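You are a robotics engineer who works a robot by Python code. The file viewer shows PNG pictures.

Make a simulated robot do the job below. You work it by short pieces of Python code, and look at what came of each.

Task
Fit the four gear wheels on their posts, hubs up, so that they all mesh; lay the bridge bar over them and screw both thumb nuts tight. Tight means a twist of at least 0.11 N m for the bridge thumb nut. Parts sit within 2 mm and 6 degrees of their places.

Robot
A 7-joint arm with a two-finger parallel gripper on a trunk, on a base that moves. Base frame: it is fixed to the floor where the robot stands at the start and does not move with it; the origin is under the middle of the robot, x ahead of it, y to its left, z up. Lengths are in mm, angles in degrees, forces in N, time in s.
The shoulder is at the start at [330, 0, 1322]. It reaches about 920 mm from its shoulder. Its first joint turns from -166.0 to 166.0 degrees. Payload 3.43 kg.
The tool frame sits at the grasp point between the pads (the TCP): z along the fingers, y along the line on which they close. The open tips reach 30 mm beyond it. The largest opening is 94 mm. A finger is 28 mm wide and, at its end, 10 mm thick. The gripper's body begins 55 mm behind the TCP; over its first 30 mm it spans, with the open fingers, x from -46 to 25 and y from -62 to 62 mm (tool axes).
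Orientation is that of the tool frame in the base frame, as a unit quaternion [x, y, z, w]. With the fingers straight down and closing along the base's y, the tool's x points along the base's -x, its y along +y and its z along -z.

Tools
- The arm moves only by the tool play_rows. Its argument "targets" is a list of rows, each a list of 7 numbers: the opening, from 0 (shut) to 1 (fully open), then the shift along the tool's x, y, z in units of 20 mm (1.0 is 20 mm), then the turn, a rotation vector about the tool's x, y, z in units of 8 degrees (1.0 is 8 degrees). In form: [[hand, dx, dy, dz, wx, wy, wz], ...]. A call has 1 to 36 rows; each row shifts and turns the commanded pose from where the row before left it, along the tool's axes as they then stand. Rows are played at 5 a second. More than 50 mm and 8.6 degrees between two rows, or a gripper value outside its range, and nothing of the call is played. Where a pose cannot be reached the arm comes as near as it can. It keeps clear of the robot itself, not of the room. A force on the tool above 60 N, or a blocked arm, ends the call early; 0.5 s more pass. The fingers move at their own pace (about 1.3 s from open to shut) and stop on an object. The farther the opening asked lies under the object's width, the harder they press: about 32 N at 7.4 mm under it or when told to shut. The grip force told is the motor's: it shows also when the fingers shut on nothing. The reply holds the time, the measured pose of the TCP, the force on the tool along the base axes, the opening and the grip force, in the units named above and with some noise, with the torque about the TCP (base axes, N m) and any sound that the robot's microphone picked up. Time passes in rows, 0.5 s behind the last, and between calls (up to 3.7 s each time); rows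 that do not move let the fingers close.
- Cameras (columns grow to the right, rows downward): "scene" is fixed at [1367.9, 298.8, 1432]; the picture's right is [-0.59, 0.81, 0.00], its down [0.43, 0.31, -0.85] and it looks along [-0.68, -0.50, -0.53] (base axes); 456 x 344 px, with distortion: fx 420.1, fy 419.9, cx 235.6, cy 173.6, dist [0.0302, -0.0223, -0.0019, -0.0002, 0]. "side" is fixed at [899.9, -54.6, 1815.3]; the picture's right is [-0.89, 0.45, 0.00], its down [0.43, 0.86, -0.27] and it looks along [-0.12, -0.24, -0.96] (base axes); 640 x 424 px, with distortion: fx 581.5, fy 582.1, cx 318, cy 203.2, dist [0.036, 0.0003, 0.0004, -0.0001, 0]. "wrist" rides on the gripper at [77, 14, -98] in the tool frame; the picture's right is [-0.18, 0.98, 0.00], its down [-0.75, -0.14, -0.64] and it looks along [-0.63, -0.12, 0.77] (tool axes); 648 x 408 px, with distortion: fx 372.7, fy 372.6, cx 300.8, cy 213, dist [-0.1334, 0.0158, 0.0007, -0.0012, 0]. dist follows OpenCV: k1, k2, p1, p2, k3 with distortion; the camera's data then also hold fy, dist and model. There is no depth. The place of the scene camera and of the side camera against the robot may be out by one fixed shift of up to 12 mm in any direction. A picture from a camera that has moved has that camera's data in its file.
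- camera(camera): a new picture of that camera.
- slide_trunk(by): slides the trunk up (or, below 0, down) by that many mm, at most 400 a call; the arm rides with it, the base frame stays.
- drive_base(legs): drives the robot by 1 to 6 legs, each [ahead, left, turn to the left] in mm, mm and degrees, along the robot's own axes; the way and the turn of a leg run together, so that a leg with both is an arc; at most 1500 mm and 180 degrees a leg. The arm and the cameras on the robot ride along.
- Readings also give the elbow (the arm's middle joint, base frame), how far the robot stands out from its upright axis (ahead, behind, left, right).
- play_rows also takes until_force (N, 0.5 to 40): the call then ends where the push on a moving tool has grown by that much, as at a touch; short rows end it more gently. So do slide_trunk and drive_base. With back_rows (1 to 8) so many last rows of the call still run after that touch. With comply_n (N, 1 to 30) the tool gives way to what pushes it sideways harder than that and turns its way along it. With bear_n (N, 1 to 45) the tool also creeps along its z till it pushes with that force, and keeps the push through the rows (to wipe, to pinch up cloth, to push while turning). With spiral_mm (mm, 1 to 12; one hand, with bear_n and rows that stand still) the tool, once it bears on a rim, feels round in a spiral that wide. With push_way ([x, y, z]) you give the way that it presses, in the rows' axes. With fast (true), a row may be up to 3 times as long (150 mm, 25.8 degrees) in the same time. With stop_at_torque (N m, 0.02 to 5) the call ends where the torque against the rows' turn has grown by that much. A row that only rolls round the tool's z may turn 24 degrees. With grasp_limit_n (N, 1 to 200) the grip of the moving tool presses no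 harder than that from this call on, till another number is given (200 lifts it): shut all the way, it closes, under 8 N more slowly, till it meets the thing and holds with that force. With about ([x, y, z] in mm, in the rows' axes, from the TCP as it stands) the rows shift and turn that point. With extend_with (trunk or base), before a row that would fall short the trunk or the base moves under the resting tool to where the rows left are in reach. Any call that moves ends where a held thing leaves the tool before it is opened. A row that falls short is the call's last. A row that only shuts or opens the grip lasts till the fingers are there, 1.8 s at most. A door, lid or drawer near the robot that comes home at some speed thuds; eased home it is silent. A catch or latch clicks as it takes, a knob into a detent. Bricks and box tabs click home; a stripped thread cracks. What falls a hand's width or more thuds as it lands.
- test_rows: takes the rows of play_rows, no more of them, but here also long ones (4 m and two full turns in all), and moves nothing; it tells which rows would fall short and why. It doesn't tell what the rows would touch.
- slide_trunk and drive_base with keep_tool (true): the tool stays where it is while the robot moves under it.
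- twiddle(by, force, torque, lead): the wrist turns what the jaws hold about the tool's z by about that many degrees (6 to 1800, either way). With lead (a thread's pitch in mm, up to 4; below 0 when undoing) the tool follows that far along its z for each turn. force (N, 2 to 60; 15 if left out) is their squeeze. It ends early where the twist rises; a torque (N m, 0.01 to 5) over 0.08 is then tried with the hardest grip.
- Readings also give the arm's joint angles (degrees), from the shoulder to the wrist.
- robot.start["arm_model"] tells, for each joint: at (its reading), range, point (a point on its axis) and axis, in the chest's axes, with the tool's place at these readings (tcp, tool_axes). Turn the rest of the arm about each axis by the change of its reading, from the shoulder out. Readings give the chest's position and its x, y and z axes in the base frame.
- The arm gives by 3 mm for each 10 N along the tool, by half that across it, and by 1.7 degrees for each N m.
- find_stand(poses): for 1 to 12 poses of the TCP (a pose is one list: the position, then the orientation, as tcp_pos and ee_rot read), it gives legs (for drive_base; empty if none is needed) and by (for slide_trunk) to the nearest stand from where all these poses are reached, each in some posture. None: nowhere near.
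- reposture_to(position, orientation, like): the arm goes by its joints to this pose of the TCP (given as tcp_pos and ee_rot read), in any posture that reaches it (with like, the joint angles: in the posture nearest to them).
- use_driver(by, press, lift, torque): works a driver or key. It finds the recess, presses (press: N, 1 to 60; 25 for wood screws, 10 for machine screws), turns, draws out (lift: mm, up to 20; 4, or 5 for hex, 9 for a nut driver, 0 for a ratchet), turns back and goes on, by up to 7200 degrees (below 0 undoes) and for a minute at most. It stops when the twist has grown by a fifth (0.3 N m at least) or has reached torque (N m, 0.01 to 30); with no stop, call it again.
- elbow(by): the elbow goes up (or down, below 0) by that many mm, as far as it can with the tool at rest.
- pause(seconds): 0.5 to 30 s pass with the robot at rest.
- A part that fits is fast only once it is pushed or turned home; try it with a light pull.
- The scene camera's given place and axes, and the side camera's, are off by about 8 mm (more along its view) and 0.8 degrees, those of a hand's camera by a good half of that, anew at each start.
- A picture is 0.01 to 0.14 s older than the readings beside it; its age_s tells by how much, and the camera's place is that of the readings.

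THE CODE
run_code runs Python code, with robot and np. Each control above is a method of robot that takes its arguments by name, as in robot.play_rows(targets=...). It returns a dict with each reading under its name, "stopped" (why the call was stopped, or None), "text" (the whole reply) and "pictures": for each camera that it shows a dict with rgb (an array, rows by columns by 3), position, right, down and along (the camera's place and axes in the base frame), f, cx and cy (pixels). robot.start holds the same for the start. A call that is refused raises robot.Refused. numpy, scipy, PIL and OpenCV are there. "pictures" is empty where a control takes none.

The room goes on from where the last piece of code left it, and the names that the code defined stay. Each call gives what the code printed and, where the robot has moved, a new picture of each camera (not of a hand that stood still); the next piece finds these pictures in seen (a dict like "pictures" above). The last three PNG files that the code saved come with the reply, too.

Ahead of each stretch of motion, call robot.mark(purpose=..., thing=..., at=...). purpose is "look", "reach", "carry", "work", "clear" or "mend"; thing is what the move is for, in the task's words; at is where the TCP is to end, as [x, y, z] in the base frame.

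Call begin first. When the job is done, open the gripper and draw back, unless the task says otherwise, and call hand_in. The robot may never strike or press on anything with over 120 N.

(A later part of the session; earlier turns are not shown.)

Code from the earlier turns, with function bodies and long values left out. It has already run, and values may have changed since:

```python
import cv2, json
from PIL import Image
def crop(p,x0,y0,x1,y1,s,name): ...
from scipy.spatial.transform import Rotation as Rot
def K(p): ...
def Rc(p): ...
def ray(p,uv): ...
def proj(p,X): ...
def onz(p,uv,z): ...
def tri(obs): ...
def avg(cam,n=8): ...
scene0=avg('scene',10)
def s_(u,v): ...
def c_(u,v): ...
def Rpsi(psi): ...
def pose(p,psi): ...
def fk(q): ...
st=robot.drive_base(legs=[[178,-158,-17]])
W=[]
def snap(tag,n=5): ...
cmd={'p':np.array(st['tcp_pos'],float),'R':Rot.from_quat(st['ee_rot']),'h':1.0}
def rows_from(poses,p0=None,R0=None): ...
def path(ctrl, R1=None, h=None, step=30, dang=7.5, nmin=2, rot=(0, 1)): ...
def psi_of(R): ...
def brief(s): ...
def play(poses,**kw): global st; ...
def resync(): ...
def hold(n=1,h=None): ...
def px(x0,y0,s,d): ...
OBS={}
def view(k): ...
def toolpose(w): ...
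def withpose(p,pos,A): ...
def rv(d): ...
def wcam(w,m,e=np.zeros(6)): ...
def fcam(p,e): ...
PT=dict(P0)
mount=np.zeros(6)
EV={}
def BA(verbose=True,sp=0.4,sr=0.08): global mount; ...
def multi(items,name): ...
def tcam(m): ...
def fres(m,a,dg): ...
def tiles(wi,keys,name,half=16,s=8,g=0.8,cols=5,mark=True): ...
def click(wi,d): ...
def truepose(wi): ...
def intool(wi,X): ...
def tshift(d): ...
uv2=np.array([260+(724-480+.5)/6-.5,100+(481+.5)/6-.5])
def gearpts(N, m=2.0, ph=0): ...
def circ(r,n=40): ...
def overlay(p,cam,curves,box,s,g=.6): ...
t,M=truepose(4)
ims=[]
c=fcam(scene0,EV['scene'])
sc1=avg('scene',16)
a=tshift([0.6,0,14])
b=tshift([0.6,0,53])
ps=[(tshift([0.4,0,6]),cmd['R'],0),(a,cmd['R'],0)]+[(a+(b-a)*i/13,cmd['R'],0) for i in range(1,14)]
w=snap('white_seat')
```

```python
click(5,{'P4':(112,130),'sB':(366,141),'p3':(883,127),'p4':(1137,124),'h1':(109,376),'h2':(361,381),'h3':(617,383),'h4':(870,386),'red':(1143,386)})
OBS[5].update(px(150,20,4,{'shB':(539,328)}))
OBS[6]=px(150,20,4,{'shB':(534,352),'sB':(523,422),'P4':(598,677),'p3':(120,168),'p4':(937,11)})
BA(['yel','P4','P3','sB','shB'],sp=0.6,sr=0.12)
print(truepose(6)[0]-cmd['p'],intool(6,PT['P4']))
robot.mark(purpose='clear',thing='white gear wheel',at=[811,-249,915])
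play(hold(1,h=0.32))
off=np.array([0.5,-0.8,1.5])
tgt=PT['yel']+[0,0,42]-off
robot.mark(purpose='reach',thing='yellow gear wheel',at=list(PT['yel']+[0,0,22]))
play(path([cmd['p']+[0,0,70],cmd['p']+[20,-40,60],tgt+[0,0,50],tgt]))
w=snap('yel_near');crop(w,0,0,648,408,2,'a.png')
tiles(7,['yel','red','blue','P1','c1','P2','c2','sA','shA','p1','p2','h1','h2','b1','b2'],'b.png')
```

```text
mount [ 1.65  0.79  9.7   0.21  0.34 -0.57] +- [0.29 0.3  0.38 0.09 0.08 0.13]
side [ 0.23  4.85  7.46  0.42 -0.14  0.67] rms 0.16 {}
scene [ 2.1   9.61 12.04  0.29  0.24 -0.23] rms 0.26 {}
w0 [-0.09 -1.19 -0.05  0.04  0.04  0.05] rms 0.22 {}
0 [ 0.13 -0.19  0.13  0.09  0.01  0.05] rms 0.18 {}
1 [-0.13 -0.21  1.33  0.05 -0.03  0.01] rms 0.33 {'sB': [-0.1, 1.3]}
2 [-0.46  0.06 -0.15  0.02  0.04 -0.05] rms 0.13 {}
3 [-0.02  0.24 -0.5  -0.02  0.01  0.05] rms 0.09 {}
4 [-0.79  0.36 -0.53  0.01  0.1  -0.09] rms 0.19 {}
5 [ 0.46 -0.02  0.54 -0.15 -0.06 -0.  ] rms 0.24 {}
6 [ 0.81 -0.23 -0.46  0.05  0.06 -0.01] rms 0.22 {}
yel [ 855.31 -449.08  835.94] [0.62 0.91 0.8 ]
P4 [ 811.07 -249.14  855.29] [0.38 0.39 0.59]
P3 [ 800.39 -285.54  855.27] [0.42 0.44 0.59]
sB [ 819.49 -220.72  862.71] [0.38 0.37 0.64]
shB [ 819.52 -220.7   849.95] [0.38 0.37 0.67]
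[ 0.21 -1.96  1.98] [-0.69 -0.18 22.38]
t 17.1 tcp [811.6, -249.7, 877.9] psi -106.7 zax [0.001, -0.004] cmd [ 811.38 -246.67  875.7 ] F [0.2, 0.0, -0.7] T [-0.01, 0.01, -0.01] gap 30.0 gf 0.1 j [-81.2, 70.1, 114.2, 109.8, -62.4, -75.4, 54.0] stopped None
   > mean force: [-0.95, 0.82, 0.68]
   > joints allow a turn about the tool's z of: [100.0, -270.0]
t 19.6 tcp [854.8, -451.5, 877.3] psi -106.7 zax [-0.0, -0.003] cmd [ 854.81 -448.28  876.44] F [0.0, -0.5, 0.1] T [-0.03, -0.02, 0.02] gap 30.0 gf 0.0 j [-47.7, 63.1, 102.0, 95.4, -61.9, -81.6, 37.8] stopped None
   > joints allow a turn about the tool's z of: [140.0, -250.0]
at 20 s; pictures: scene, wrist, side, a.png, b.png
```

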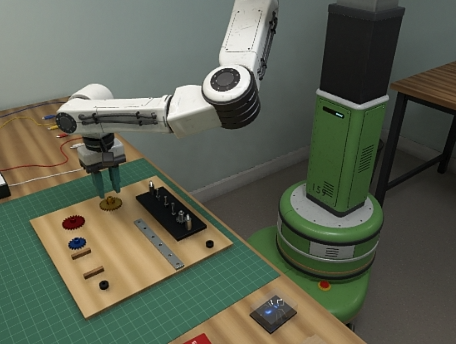

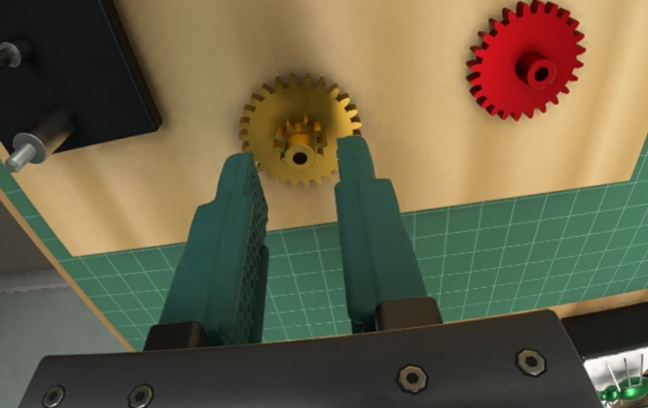

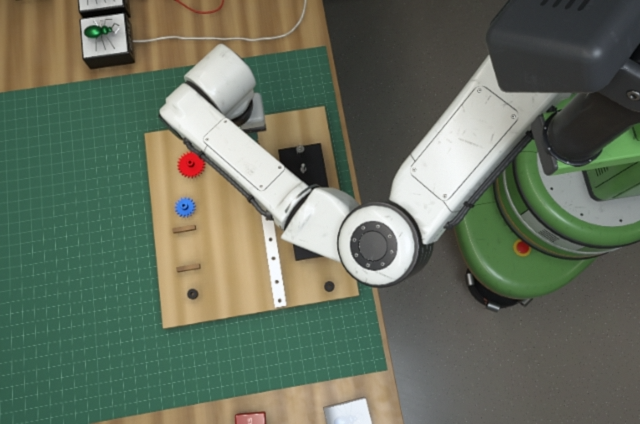

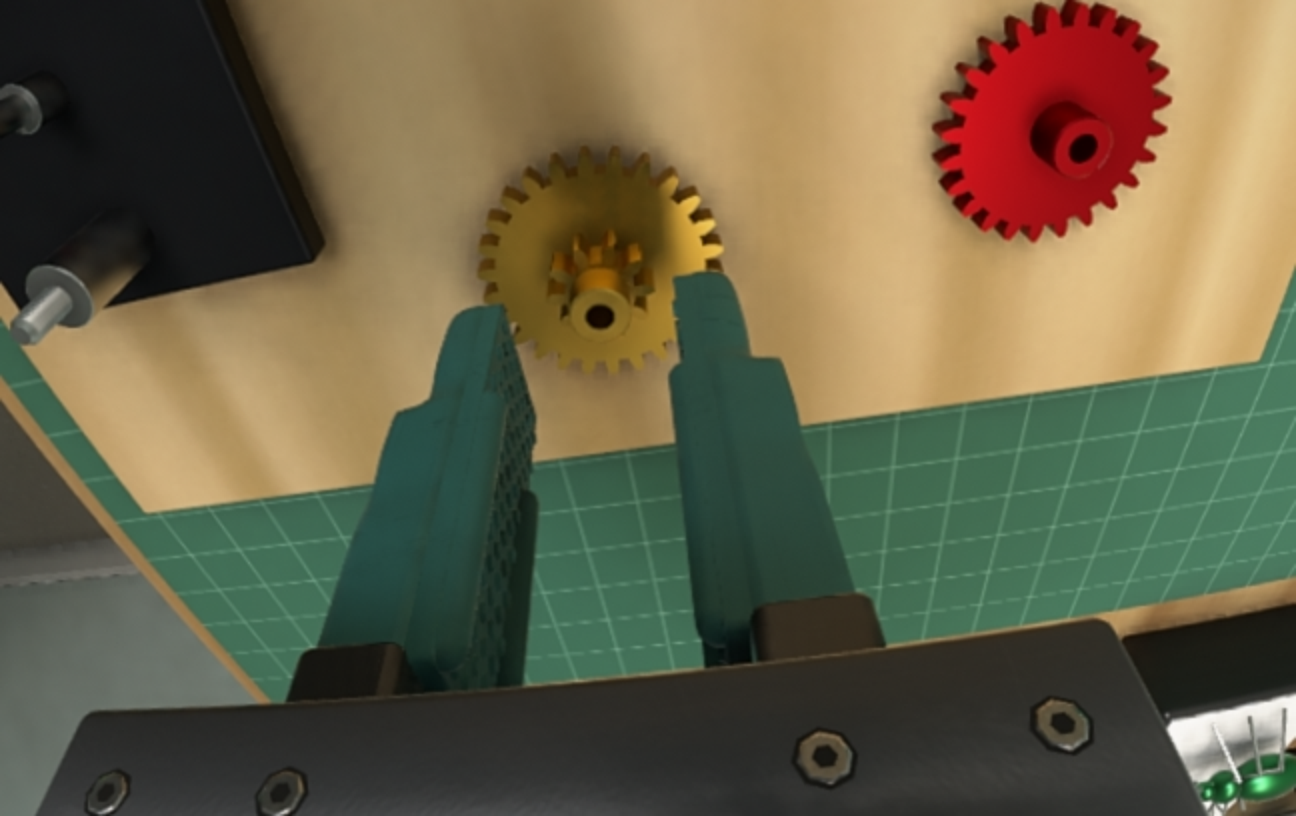

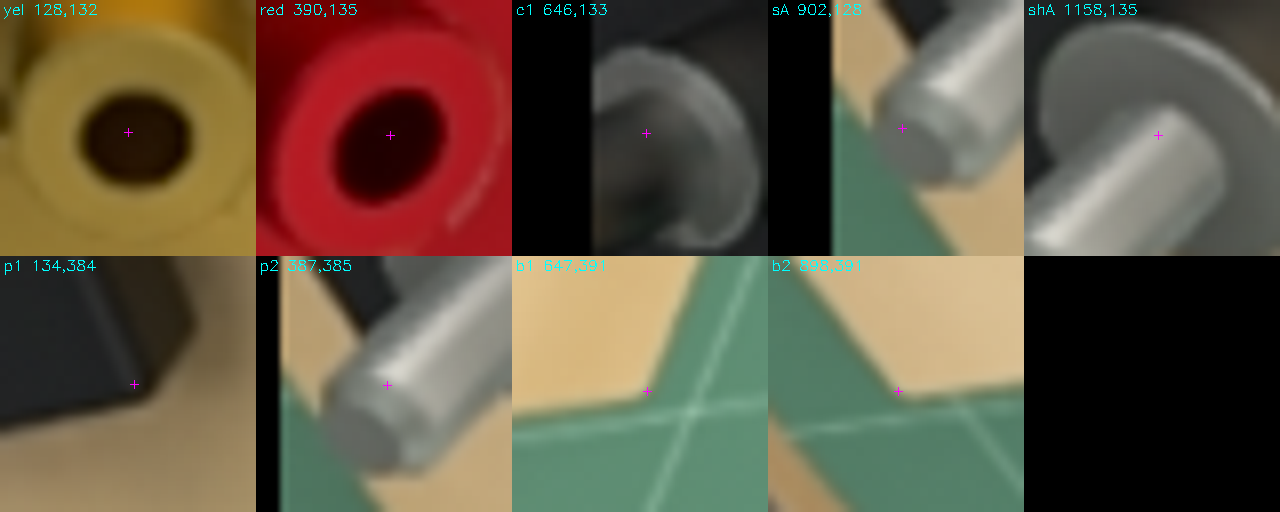

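```python
click(7,{'yel':(136,138),'red':(389,147),'c1':(668,148),'sA':(915,152),'p1':(147,402),'b1':(646,396),'b2':(903,403)})
OBS[7].update(px(0,0,2,{'shA':(60,296)}))
OBS[1]['sB']=px(10,0,5,{'a':(351,928)})['a']
BA(['yel','red','P1','c1','sA','shA','b1'],sp=0.6,sr=0.12)
print(truepose(7)[0]-cmd['p'],intool(7,PT['yel']))
def topdown(wi,c,z,half=32,s=7,g=.6,curves=()):
    # rectified view: picture up = +u (angle 73), right = +n
    w=W[wi];cam=wcam(w,mount,EV.get(wi,np.zeros(6)));n=2*half*s
    a=(np.arange(n)+.5)/s-half;A,B=np.meshgrid(a,-a)
    X=np.c_[c[0]+A.ravel()*NV[0]+B.ravel()*UV[0],c[1]+A.ravel()*NV[1]+B.ravel()*UV[1],np.full(n*n,z)]
    uv=proj(cam,X).astype(np.float32).reshape(n,n,2)
    im=cv2.remap(np.clip(255*(w['rgb']/255.)**g,0,255).astype(np.uint8),uv[...,0],uv[...,1],cv2.INTER_CUBIC)
    for C in curves:
        q=np.c_[(C@NV+half)*s-.5,(half-C@UV)*s-.5];cv2.polylines(im,[np.round(q*16).astype(np.int32)],True,(255,0,255),1,cv2.LINE_AA,4)
    return im
ua=np.arctan2(*(PT['shB']-PT['shA'])[1::-1]);print(np.degrees(ua));UV=np.array([np.cos(ua),np.sin(ua),0]);NV=np.array([np.sin(ua),-np.cos(ua),0])
y=PT['yel'];r_=PT['red']
Image.fromarray(np.vstack([np.hstack([topdown(7,y,y[2]-18,s=10,curves=[circ(28),circ(6)]),topdown(7,y,y[2]-10,s=20,half=16,curves=[circ(12),circ(6)])]),
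 np.hstack([topdown(7,r_,r_[2]-10,s=10,curves=[circ(26),circ(6)]),topdown(2,PT['wh'],PT['wh'][2]-18,s=20,half=16,curves=[circ(14),circ(6)])])])).save('a.png')
```

```text
mount [ 1.62  0.7   9.63  0.18  0.37 -0.6 ] +- [0.29 0.26 0.38 0.08 0.08 0.11]
side [ 2.06  4.58  8.64  0.44 -0.03  0.68] rms 0.16 {}
scene [ 2.49 10.26 12.07  0.28  0.25 -0.21] rms 0.26 {}
w0 [-0.2  -1.22 -0.02  0.03  0.03  0.04] rms 0.22 {}
0 [ 0.06 -0.25  0.35  0.06  0.01  0.06] rms 0.22 {}
1 [-0.07 -0.26  1.26  0.03 -0.02  0.01] rms 0.26 {}
2 [-0.35  0.   -0.25  0.02  0.04 -0.04] rms 0.13 {}
3 [ 0.1   0.19 -0.63 -0.02  0.    0.06] rms 0.09 {}
4 [-0.87  0.26 -0.5   0.    0.12 -0.09] rms 0.17 {}
5 [ 0.36 -0.12  0.47 -0.14 -0.06 -0.  ] rms 0.21 {}
6 [ 0.72 -0.34 -0.51  0.07  0.04 -0.01] rms 0.22 {}
7 [-0.04  0.54  0.05  0.02 -0.05 -0.03] rms 0.16 {}
yel [ 855.41 -449.17  835.85] [0.47 0.67 0.7 ]
red [ 956.86 -460.69  827.52] [0.52 0.76 0.73]
P1 [ 778.95 -358.04  854.97] [0.44 0.49 0.55]
c1 [ 778.96 -358.04  833.37] [0.44 0.49 0.59]
sA [ 769.6  -389.23  862.91] [0.49 0.53 0.55]
shA [ 769.62 -389.23  849.62] [0.49 0.53 0.57]
b1 [1011.34 -556.19  811.18] [0.74 1.02 0.69]
[ 0.56 -0.98  1.81] [ 0.2  -0.01 42.41]
73.53578224236755
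at 20 s; pictures: a.png
```

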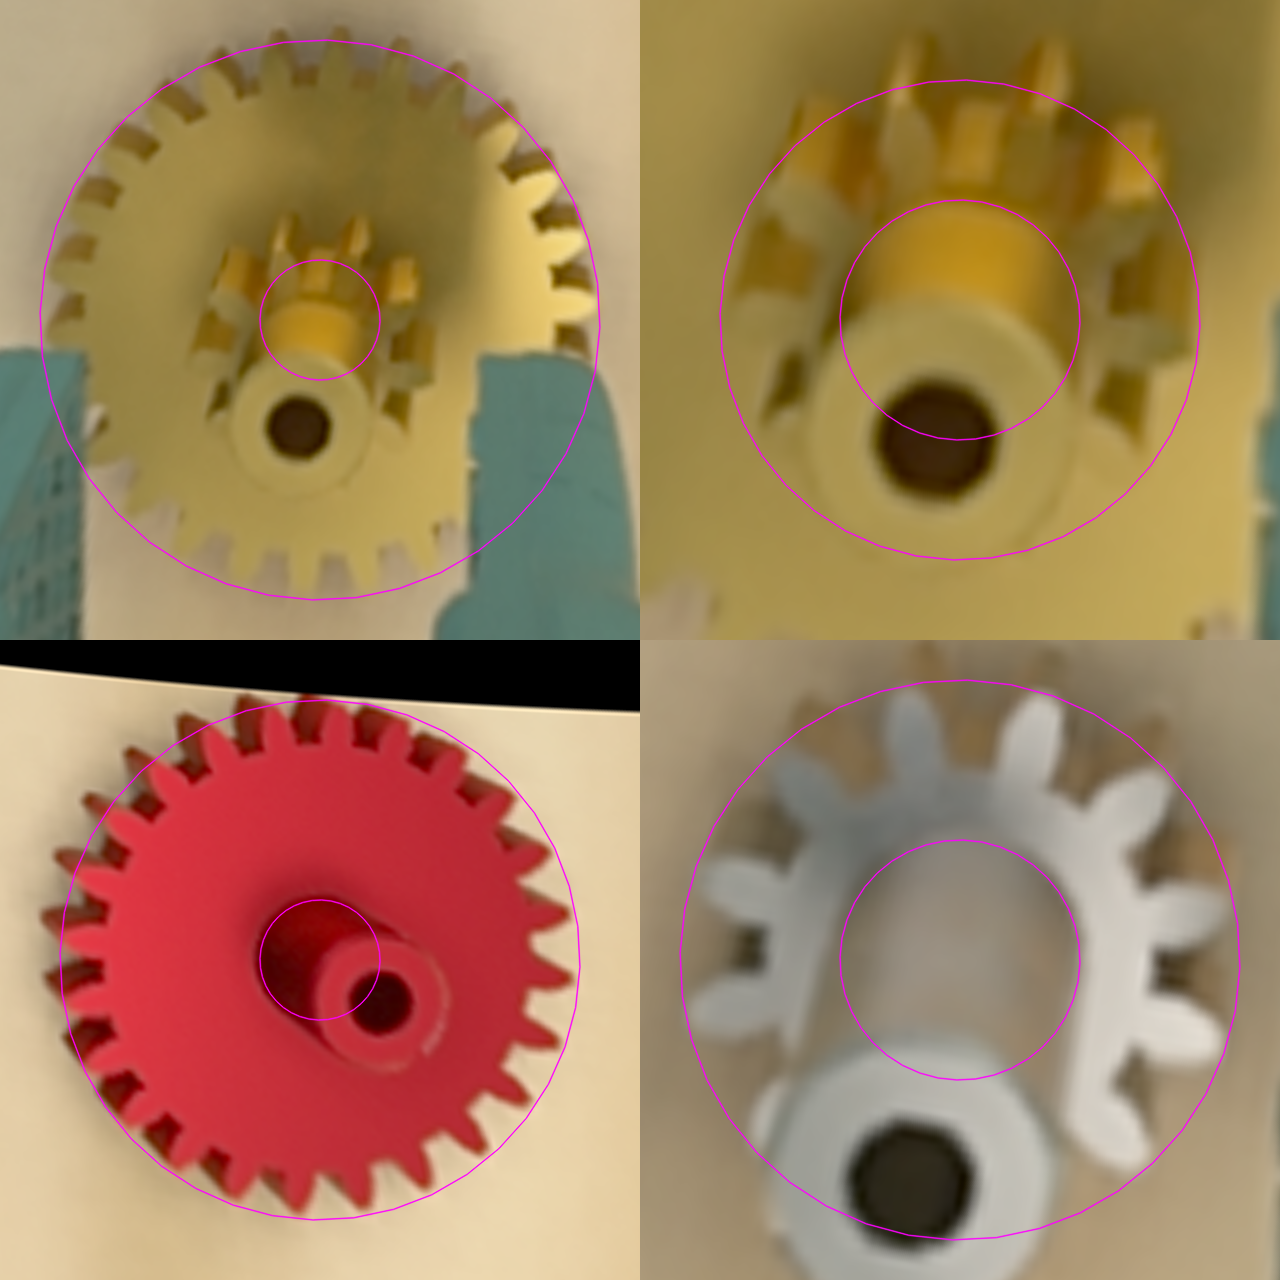

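```python
robot.mark(purpose='reach',thing='yellow gear wheel',at=list(PT['yel']+[0,0,21.3]))
play(path([tshift([0.2,0,21.1])],h=0.22,step=6),until_force=4)
if st['stopped'] is None:
    play(hold(1,h=0.0))
    w=snap('yel_grip')
    robot.mark(purpose='carry',thing='yellow gear wheel',at=list(PT['P3']+[0,0,16]))
    if 10<st['finger_gap']<13:
        p0=cmd['p'].copy()
        play([(p0+[0,0,z],cmd['R'],0) for z in(2,6,12,18)])
        w=snap('yel_lift')
multi([(W[-2],(220,70,380,230),4,.7),(W[-1],(220,70,380,230),4,.7)],'a.png')
```

```text
t 21.2 tcp [855.7, -450.2, 858.7] psi -106.7 zax [-0.0, -0.003] cmd [ 854.87 -448.08  855.34] F [0.3, 0.2, 0.3] T [0.03, 0.01, -0.01] gap 20.6 gf 0.0 j [-47.5, 61.5, 103.0, 93.0, -60.5, -79.9, 39.0] stopped None
   > joints allow a turn about the tool's z of: [140.0, -250.0]
t 22.4 tcp [855.7, -451.1, 857.7] psi -106.7 zax [-0.0, -0.003] cmd [ 854.87 -448.08  855.34] F [-0.2, 0.6, -0.3] T [-0.03, 0.0, 0.01] gap 12.1 gf 31.7 j [-47.4, 61.4, 103.0, 93.0, -60.5, -79.9, 38.9] stopped None
   > mean force: [-0.35, 0.37, 0.03]
   > joints allow a turn about the tool's z of: [140.0, -250.0]
t 23.8 tcp [855.8, -450.1, 876.6] psi -106.7 zax [-0.0, -0.003] cmd [ 854.87 -448.08  873.34] F [0.6, -0.2, -1.3] T [-0.02, -0.02, 0.0] gap 12.1 gf 31.8 j [-47.7, 62.7, 101.8, 95.1, -61.6, -81.7, 38.1] stopped None
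   > joints allow a turn about the tool's z of: [140.0, -250.0]
at 24 s; pictures: scene, wrist, side, a.png
```

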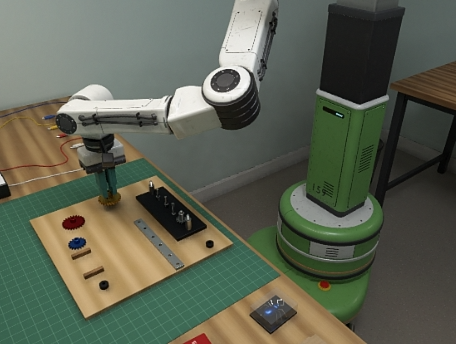

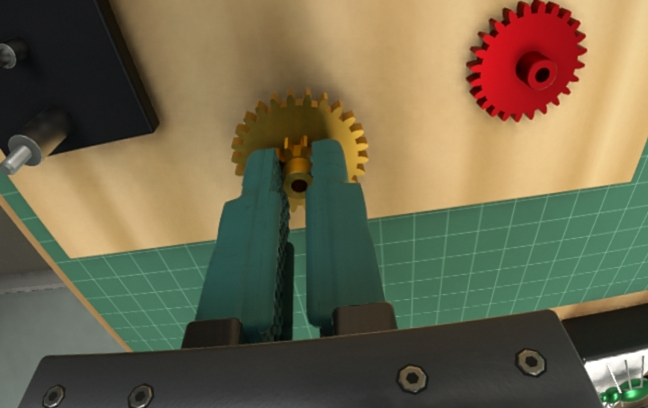

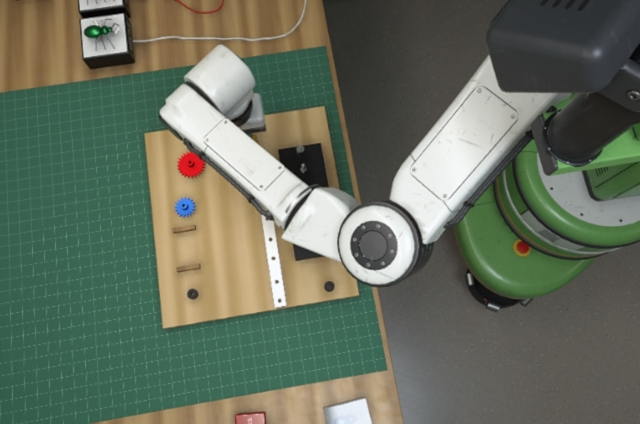

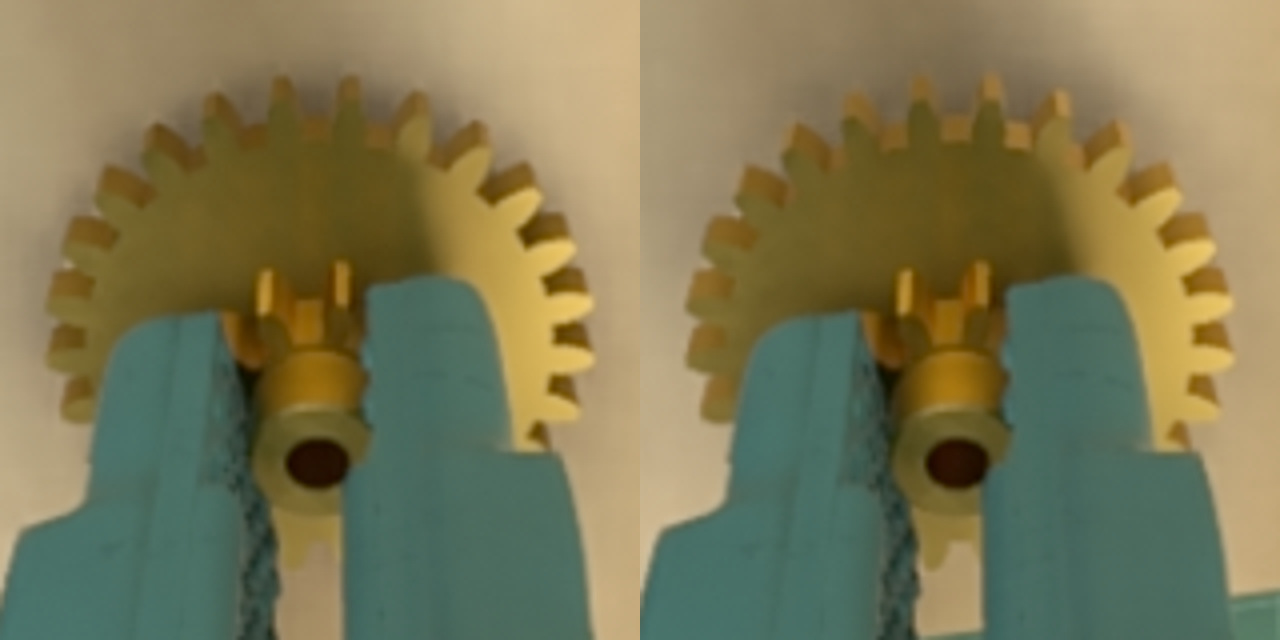

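```python
from scipy.ndimage import map_coordinates,gaussian_filter
def gearpts(N,ph=0,m=2.0):
    rp=N*m/2;ra=rp+1.5;rf=rp-2.5;o=[]
    for i in range(N):
        a=np.radians(ph)+2*np.pi*i/N
        for r,hw in[(rf,-1.35),(rp-1,-1.45),(rp,-1.2),(ra,-.5),(ra,.5),(rp,1.2),(rp-1,1.45),(rf,1.35)]:o.append([r*np.cos(a+hw/r),r*np.sin(a+hw/r),0])
    return np.array(o)
UA=np.degrees(ua)
def tooltop(wi,c,z,half=32,s=10,g=.6,curves=()):
    # rectified view in the tool frame: up=+x, right=+y
    w=W[wi];n=2*half*s;a=(np.arange(n)+.5)/s-half;A,B=np.meshgrid(a,-a)
    uv=proj(tcam(mount),np.c_[c[0]+B.ravel(),c[1]+A.ravel(),np.full(n*n,z)]).astype(np.float32).reshape(n,n,2)
    im=cv2.remap(np.clip(255*(w['rgb']/255.)**g,0,255).astype(np.uint8),uv[...,0],uv[...,1],cv2.INTER_CUBIC)
    for C in curves:  # curves given with azimuth CCW seen from above
        q=np.c_[(-C[:,1]+half)*s-.5,(half-C[:,0])*s-.5];cv2.polylines(im,[np.round(q*16).astype(np.int32)],True,(255,0,255),1,cv2.LINE_AA,4)
    return im
uvy=px(220,70,4,{'a':(317,463)})['a'];hy=onz(tcam(mount),uvy,21.5);print(hy,onz(tcam(mount),uvy,23))
Image.fromarray(np.hstack([tooltop(9,hy,hy[2]+18,curves=[gearpts(26,-3.8)]),topdown(6,PT['P4'],PT['c4'][2]+6,half=16,s=20,g=.5,curves=[gearpts(12,UA+9)])])).save('a.png')
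```

```text
[ 1.33  0.09 21.5 ] [ 0.28 -0.11 23.  ]
at 24 s; pictures: a.png
```

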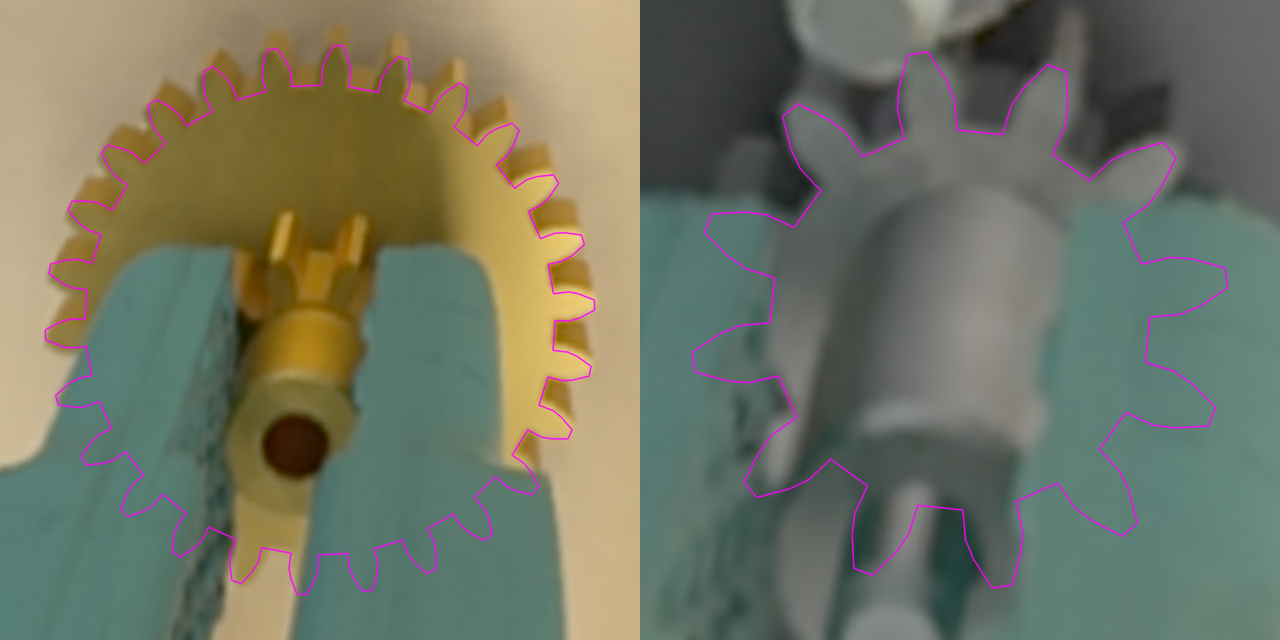

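```python
tiles(8,['yel','red','c1','sA','shA','p1','b1','b2','blue','h1'],'b.png');crop(W[8],0,0,648,408,2,'a.png')
```

```text
at 24 s; pictures: b.png, a.png
```

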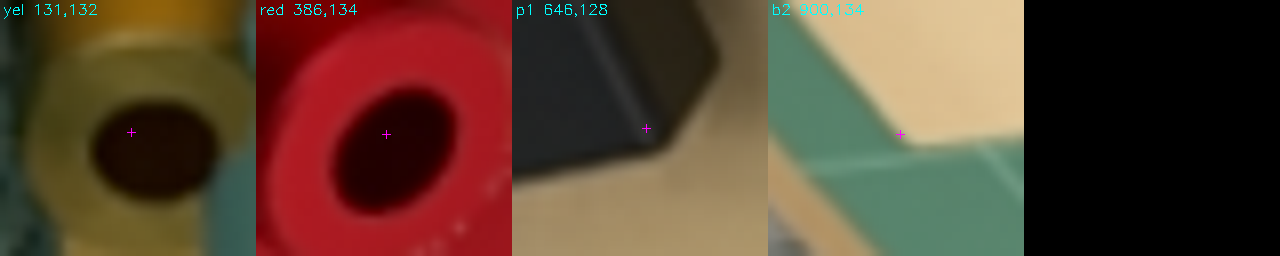

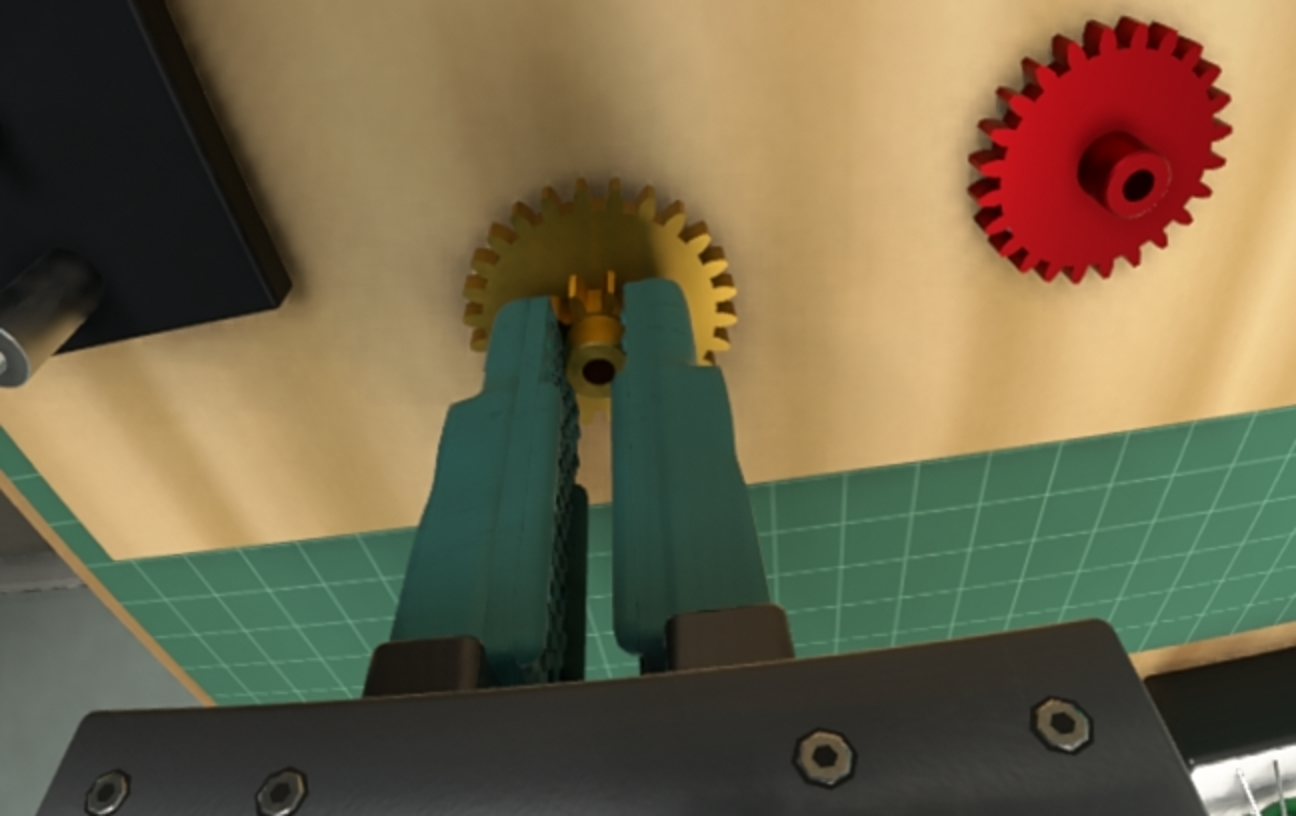

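```python
click(8,{'red':(394,150),'p1':(664,152),'b2':(914,148),'yel':(155,150)});uvy=OBS[8].pop('yel')
BA(['yel','P3'],sp=0.6,sr=0.12)
a=intool(8,PT['yel']);hy=onz(tcam(mount),uvy,a[2]);print(a,hy,truepose(8)[0]-cmd['p'])
R1=Rpsi(UA-180+6.9-0.25)
tgt=PT['P3']-R1.apply([hy[0],hy[1],0])-[0.1,-1.5,0];tgt[2]=PT['P3'][2]+hy[2]+24+14
robot.mark(purpose='carry',thing='yellow gear wheel',at=[tgt[0],tgt[1],872])
ps=path([cmd['p']+[0,0,60],tgt+[15,-25,25],tgt],R1,step=26)
print(np.array([p[0] for p in ps]))
play(ps)
w=snap('yel_over');crop(w,0,0,648,408,2,'a.png')
tiles(10,['P4','sB','shB','p3','p4','h1','h2','h3','h4','blue','red','p1','b1'],'b.png')
```

```text
mount [ 1.66  0.69  9.62  0.18  0.36 -0.61] +- [0.29 0.25 0.38 0.08 0.08 0.1 ]
side [2.53 4.97 9.4  0.42 0.   0.7 ] rms 0.16 {}
scene [ 2.63 10.94 12.35  0.27  0.25 -0.19] rms 0.26 {}
w0 [-0.49 -1.15 -0.02  0.03  0.04  0.04] rms 0.22 {}
0 [ 0.   -0.23  0.52  0.05  0.03  0.07] rms 0.22 {}
1 [-0.01 -0.3   1.3   0.03 -0.02  0.02] rms 0.26 {}
2 [-0.27 -0.05 -0.27  0.02  0.03 -0.02] rms 0.13 {}
3 [ 0.18  0.13 -0.66 -0.02 -0.    0.07] rms 0.09 {}
4 [-0.9   0.18 -0.43 -0.    0.13 -0.08] rms 0.17 {}
5 [ 0.32 -0.21  0.48 -0.14 -0.06  0.01] rms 0.21 {}
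6 [ 0.67 -0.43 -0.5   0.06  0.05 -0.  ] rms 0.23 {}
7 [ 0.05  0.23  0.08  0.01 -0.03 -0.  ] rms 0.16 {}
8 [-0.14  0.79 -0.23  0.   -0.03 -0.09] rms 0.09 {}
yel [ 855.45 -449.55  835.76] [0.41 0.6  0.67]
P3 [ 800.17 -286.02  854.85] [0.34 0.36 0.52]
[ 0.87 -0.42 22.22] [ 0.85  0.02 22.22] [  0.75  -2.36 -15.36]
[[ 854.52 -446.89  882.7 ]
 [ 851.86 -437.84  898.92]
 [ 846.37 -419.46  912.62]
 [ 839.94 -398.33  921.06]
 [ 833.06 -376.24  926.06]
 [ 825.86 -353.81  928.45]
 [ 818.34 -331.36  928.42]
 [ 810.4  -309.25  925.56]
 [ 803.56 -292.52  920.03]
 [ 799.91 -285.35  915.08]]
t 26.1 tcp [799.1, -288.9, 917.3] psi -100.1 zax [0.003, -0.003] cmd [ 799.91 -285.35  915.08] F [-0.7, 0.0, -1.5] T [0.01, 0.0, -0.02] gap 12.1 gf 31.8 j [-77.7, 69.8, 109.6, 116.5, -62.9, -82.4, 39.4] stopped None
   > joints allow a turn about the tool's z of: [90.0, -240.0]
at 26 s; pictures: scene, wrist, side, a.png, b.png
```

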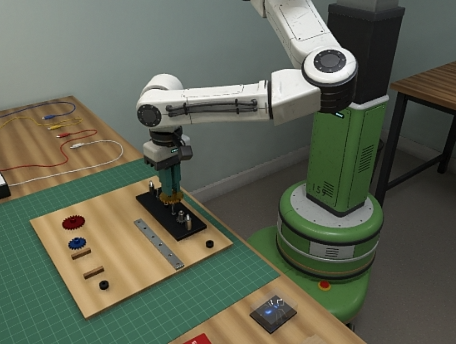

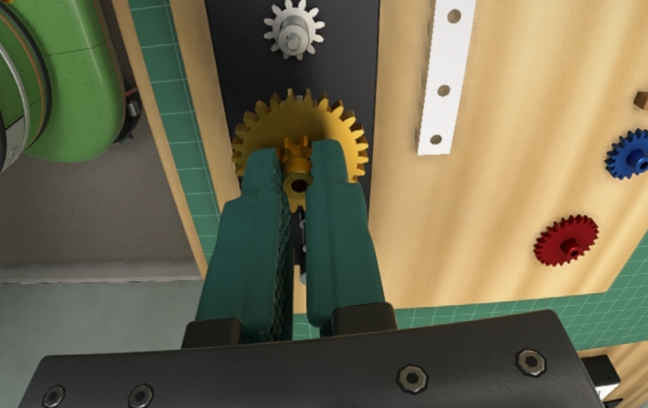

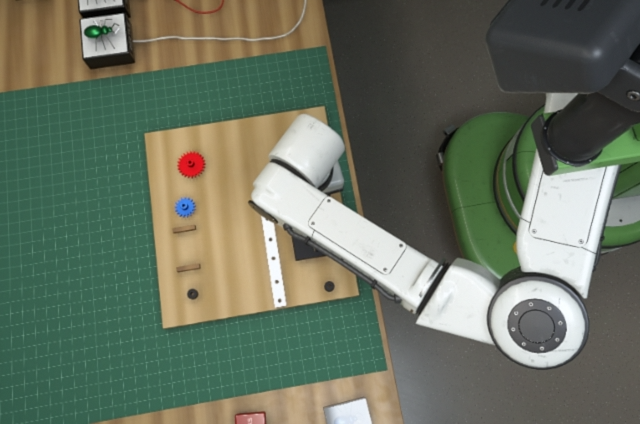

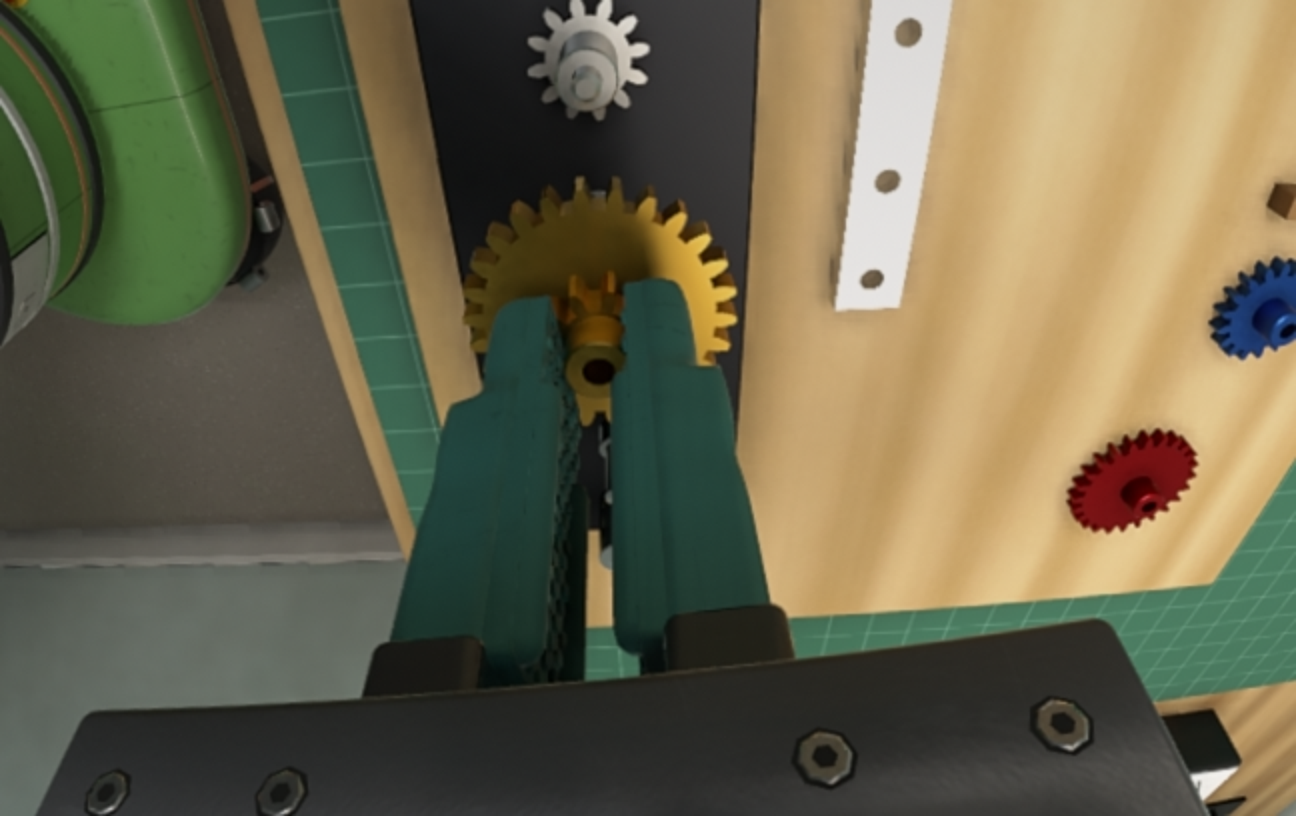

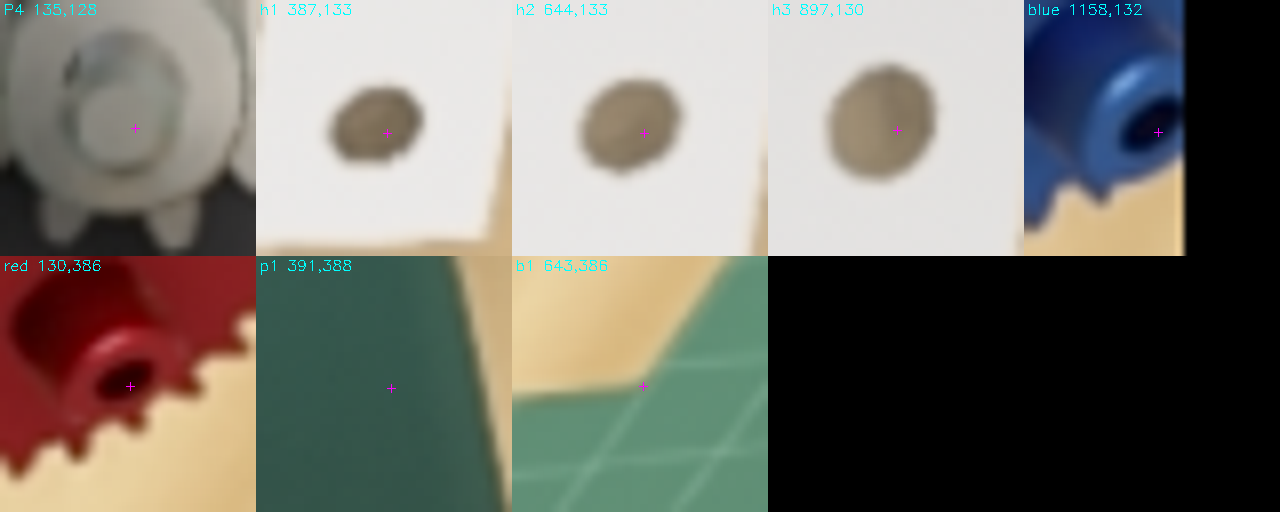

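```python
click(10,{'P4':(116,126),'h1':(376,125),'h2':(630,125),'h3':(882,122),'blue':(1151,125),'red':(125,381),'b1':(637,382)})
BA(['P4','P3'],sp=0.6,sr=0.12)
t,M=truepose(10);print(t-cmd['p'],'post in tool',intool(10,PT['P3']),intool(10,PT['c3']),'held',hy,'tool az',psi_of(Rot.from_matrix(M))+180-UA)
Image.fromarray(np.hstack([tooltop(10,hy,hy[2]+18,curves=[gearpts(26,-3.7)]),topdown(10,PT['P4'],PT['c4'][2]+6,half=16,s=20,g=.8,curves=[gearpts(12,UA+8)])])).save('a.png')
```

```text
mount [ 1.66  0.7   9.62  0.17  0.35 -0.59] +- [0.28 0.25 0.38 0.07 0.07 0.1 ]
side [ 2.3   5.2   9.64  0.41 -0.01  0.68] rms 0.17 {}
scene [ 2.75 11.1  12.54  0.26  0.24 -0.2 ] rms 0.26 {}
w0 [-0.5  -1.01 -0.02  0.02  0.03  0.05] rms 0.22 {}
0 [-0.08 -0.2   0.56  0.05  0.03  0.07] rms 0.23 {}
1 [-0.05 -0.27  1.28  0.04 -0.02  0.03] rms 0.26 {}
2 [-0.3  -0.02 -0.31  0.03  0.03 -0.01] rms 0.13 {}
3 [ 0.15  0.17 -0.7  -0.02 -0.01  0.08] rms 0.10 {}
4 [-1.01  0.26 -0.44  0.01  0.13 -0.07] rms 0.18 {}
5 [ 0.22 -0.13  0.45 -0.13 -0.06  0.02] rms 0.19 {}
6 [ 0.58 -0.34 -0.51  0.06  0.05 -0.  ] rms 0.22 {}
7 [-0.04  0.21  0.06  0.01 -0.02 -0.01] rms 0.16 {}
8 [-0.22  0.79 -0.24  0.   -0.03 -0.09] rms 0.09 {}
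10 [ 0.63 -0.37  0.1  -0.04 -0.02 -0.06] rms 0.12 {}
P4 [ 810.69 -249.52  854.77] [0.31 0.31 0.51]
P3 [ 800.05 -285.98  854.74] [0.33 0.34 0.52]
[-0.33 -2.6   3.02] post in tool [ 2.21 -0.1  63.35] [ 2.29 -0.21 92.7 ] held [ 0.85  0.02 22.22] tool az 6.474271848092513
at 26 s; pictures: a.png
```

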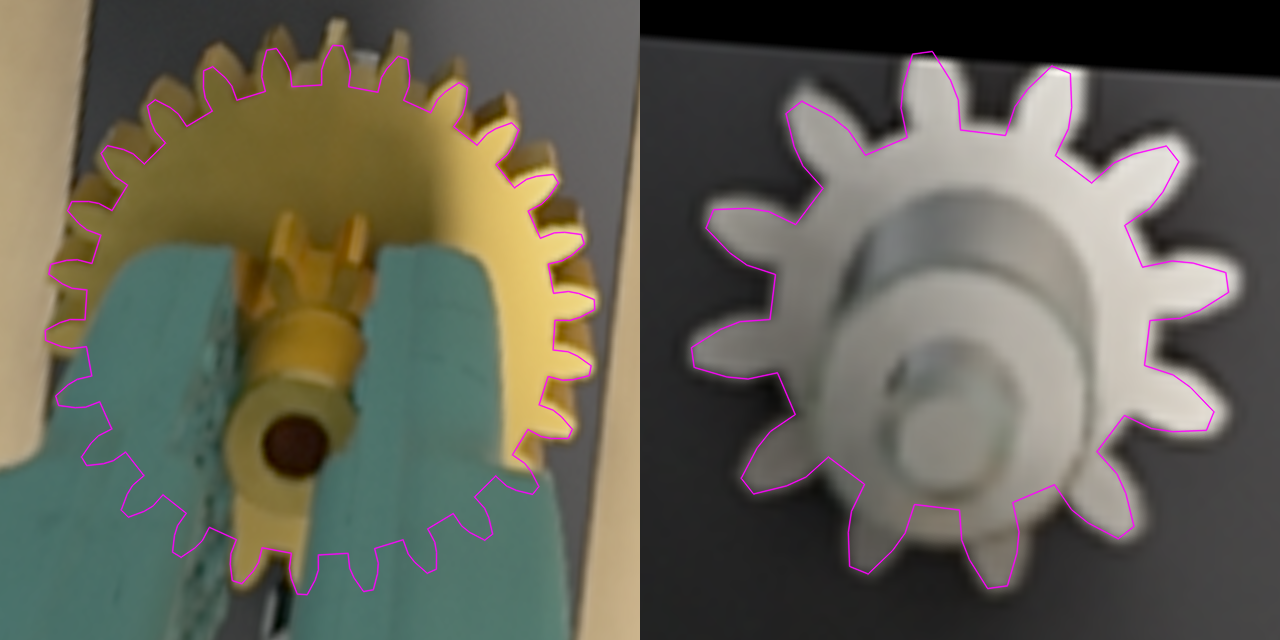

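```python
def insert(dx,dy,free,total,dpsi=0,f=5,stp=3.5):
    R1=Rot.from_euler('z',dpsi,degrees=True)*cmd['R'];h=cmd['h']
    z0=cmd['p'][2];a=tshift([dx,dy,free]);b=tshift([dx,dy,total]);n=int(np.ceil((total-free)/stp))
    ps=[(tshift([dx*.8,dy*.8,free*.45]),R1,h),(a,R1,h)]+[(a+(b-a)*i/n,R1,h) for i in range(1,n+1)]
    return play(ps,until_force=f)
insert(1.4,-0.05,9,48,0.2)
w=snap('yel_in');crop(w,150,20,450,280,4,'a.png')
tiles(11,['P4','P3','sB','shB','p3','p4','h1','h2','h3','h4','red'],'b.png')
```

```text
t 29.7 tcp [799.9, -286.9, 871.0] psi -99.4 zax [0.003, -0.003] cmd [ 800.1  -283.97  867.08] F [-1.0, -0.7, -1.9] T [0.0, 0.05, 0.01] gap 12.1 gf 32.0 j [-77.6, 66.8, 114.0, 111.5, -59.0, -78.1, 40.8] stopped stopped in row 14: the force on the tool changed by as much as was asked; the commanded pose now lies on the row's line, as far along as the tool got
   > joints allow a turn about the tool's z of: [110.0, -260.0]
   > stopped in row 14: the force on the tool changed by as much as was asked; the commanded pose now lies on the row's line, as far along as the tool got
at 30 s; pictures: scene, wrist, side, a.png, b.png
```

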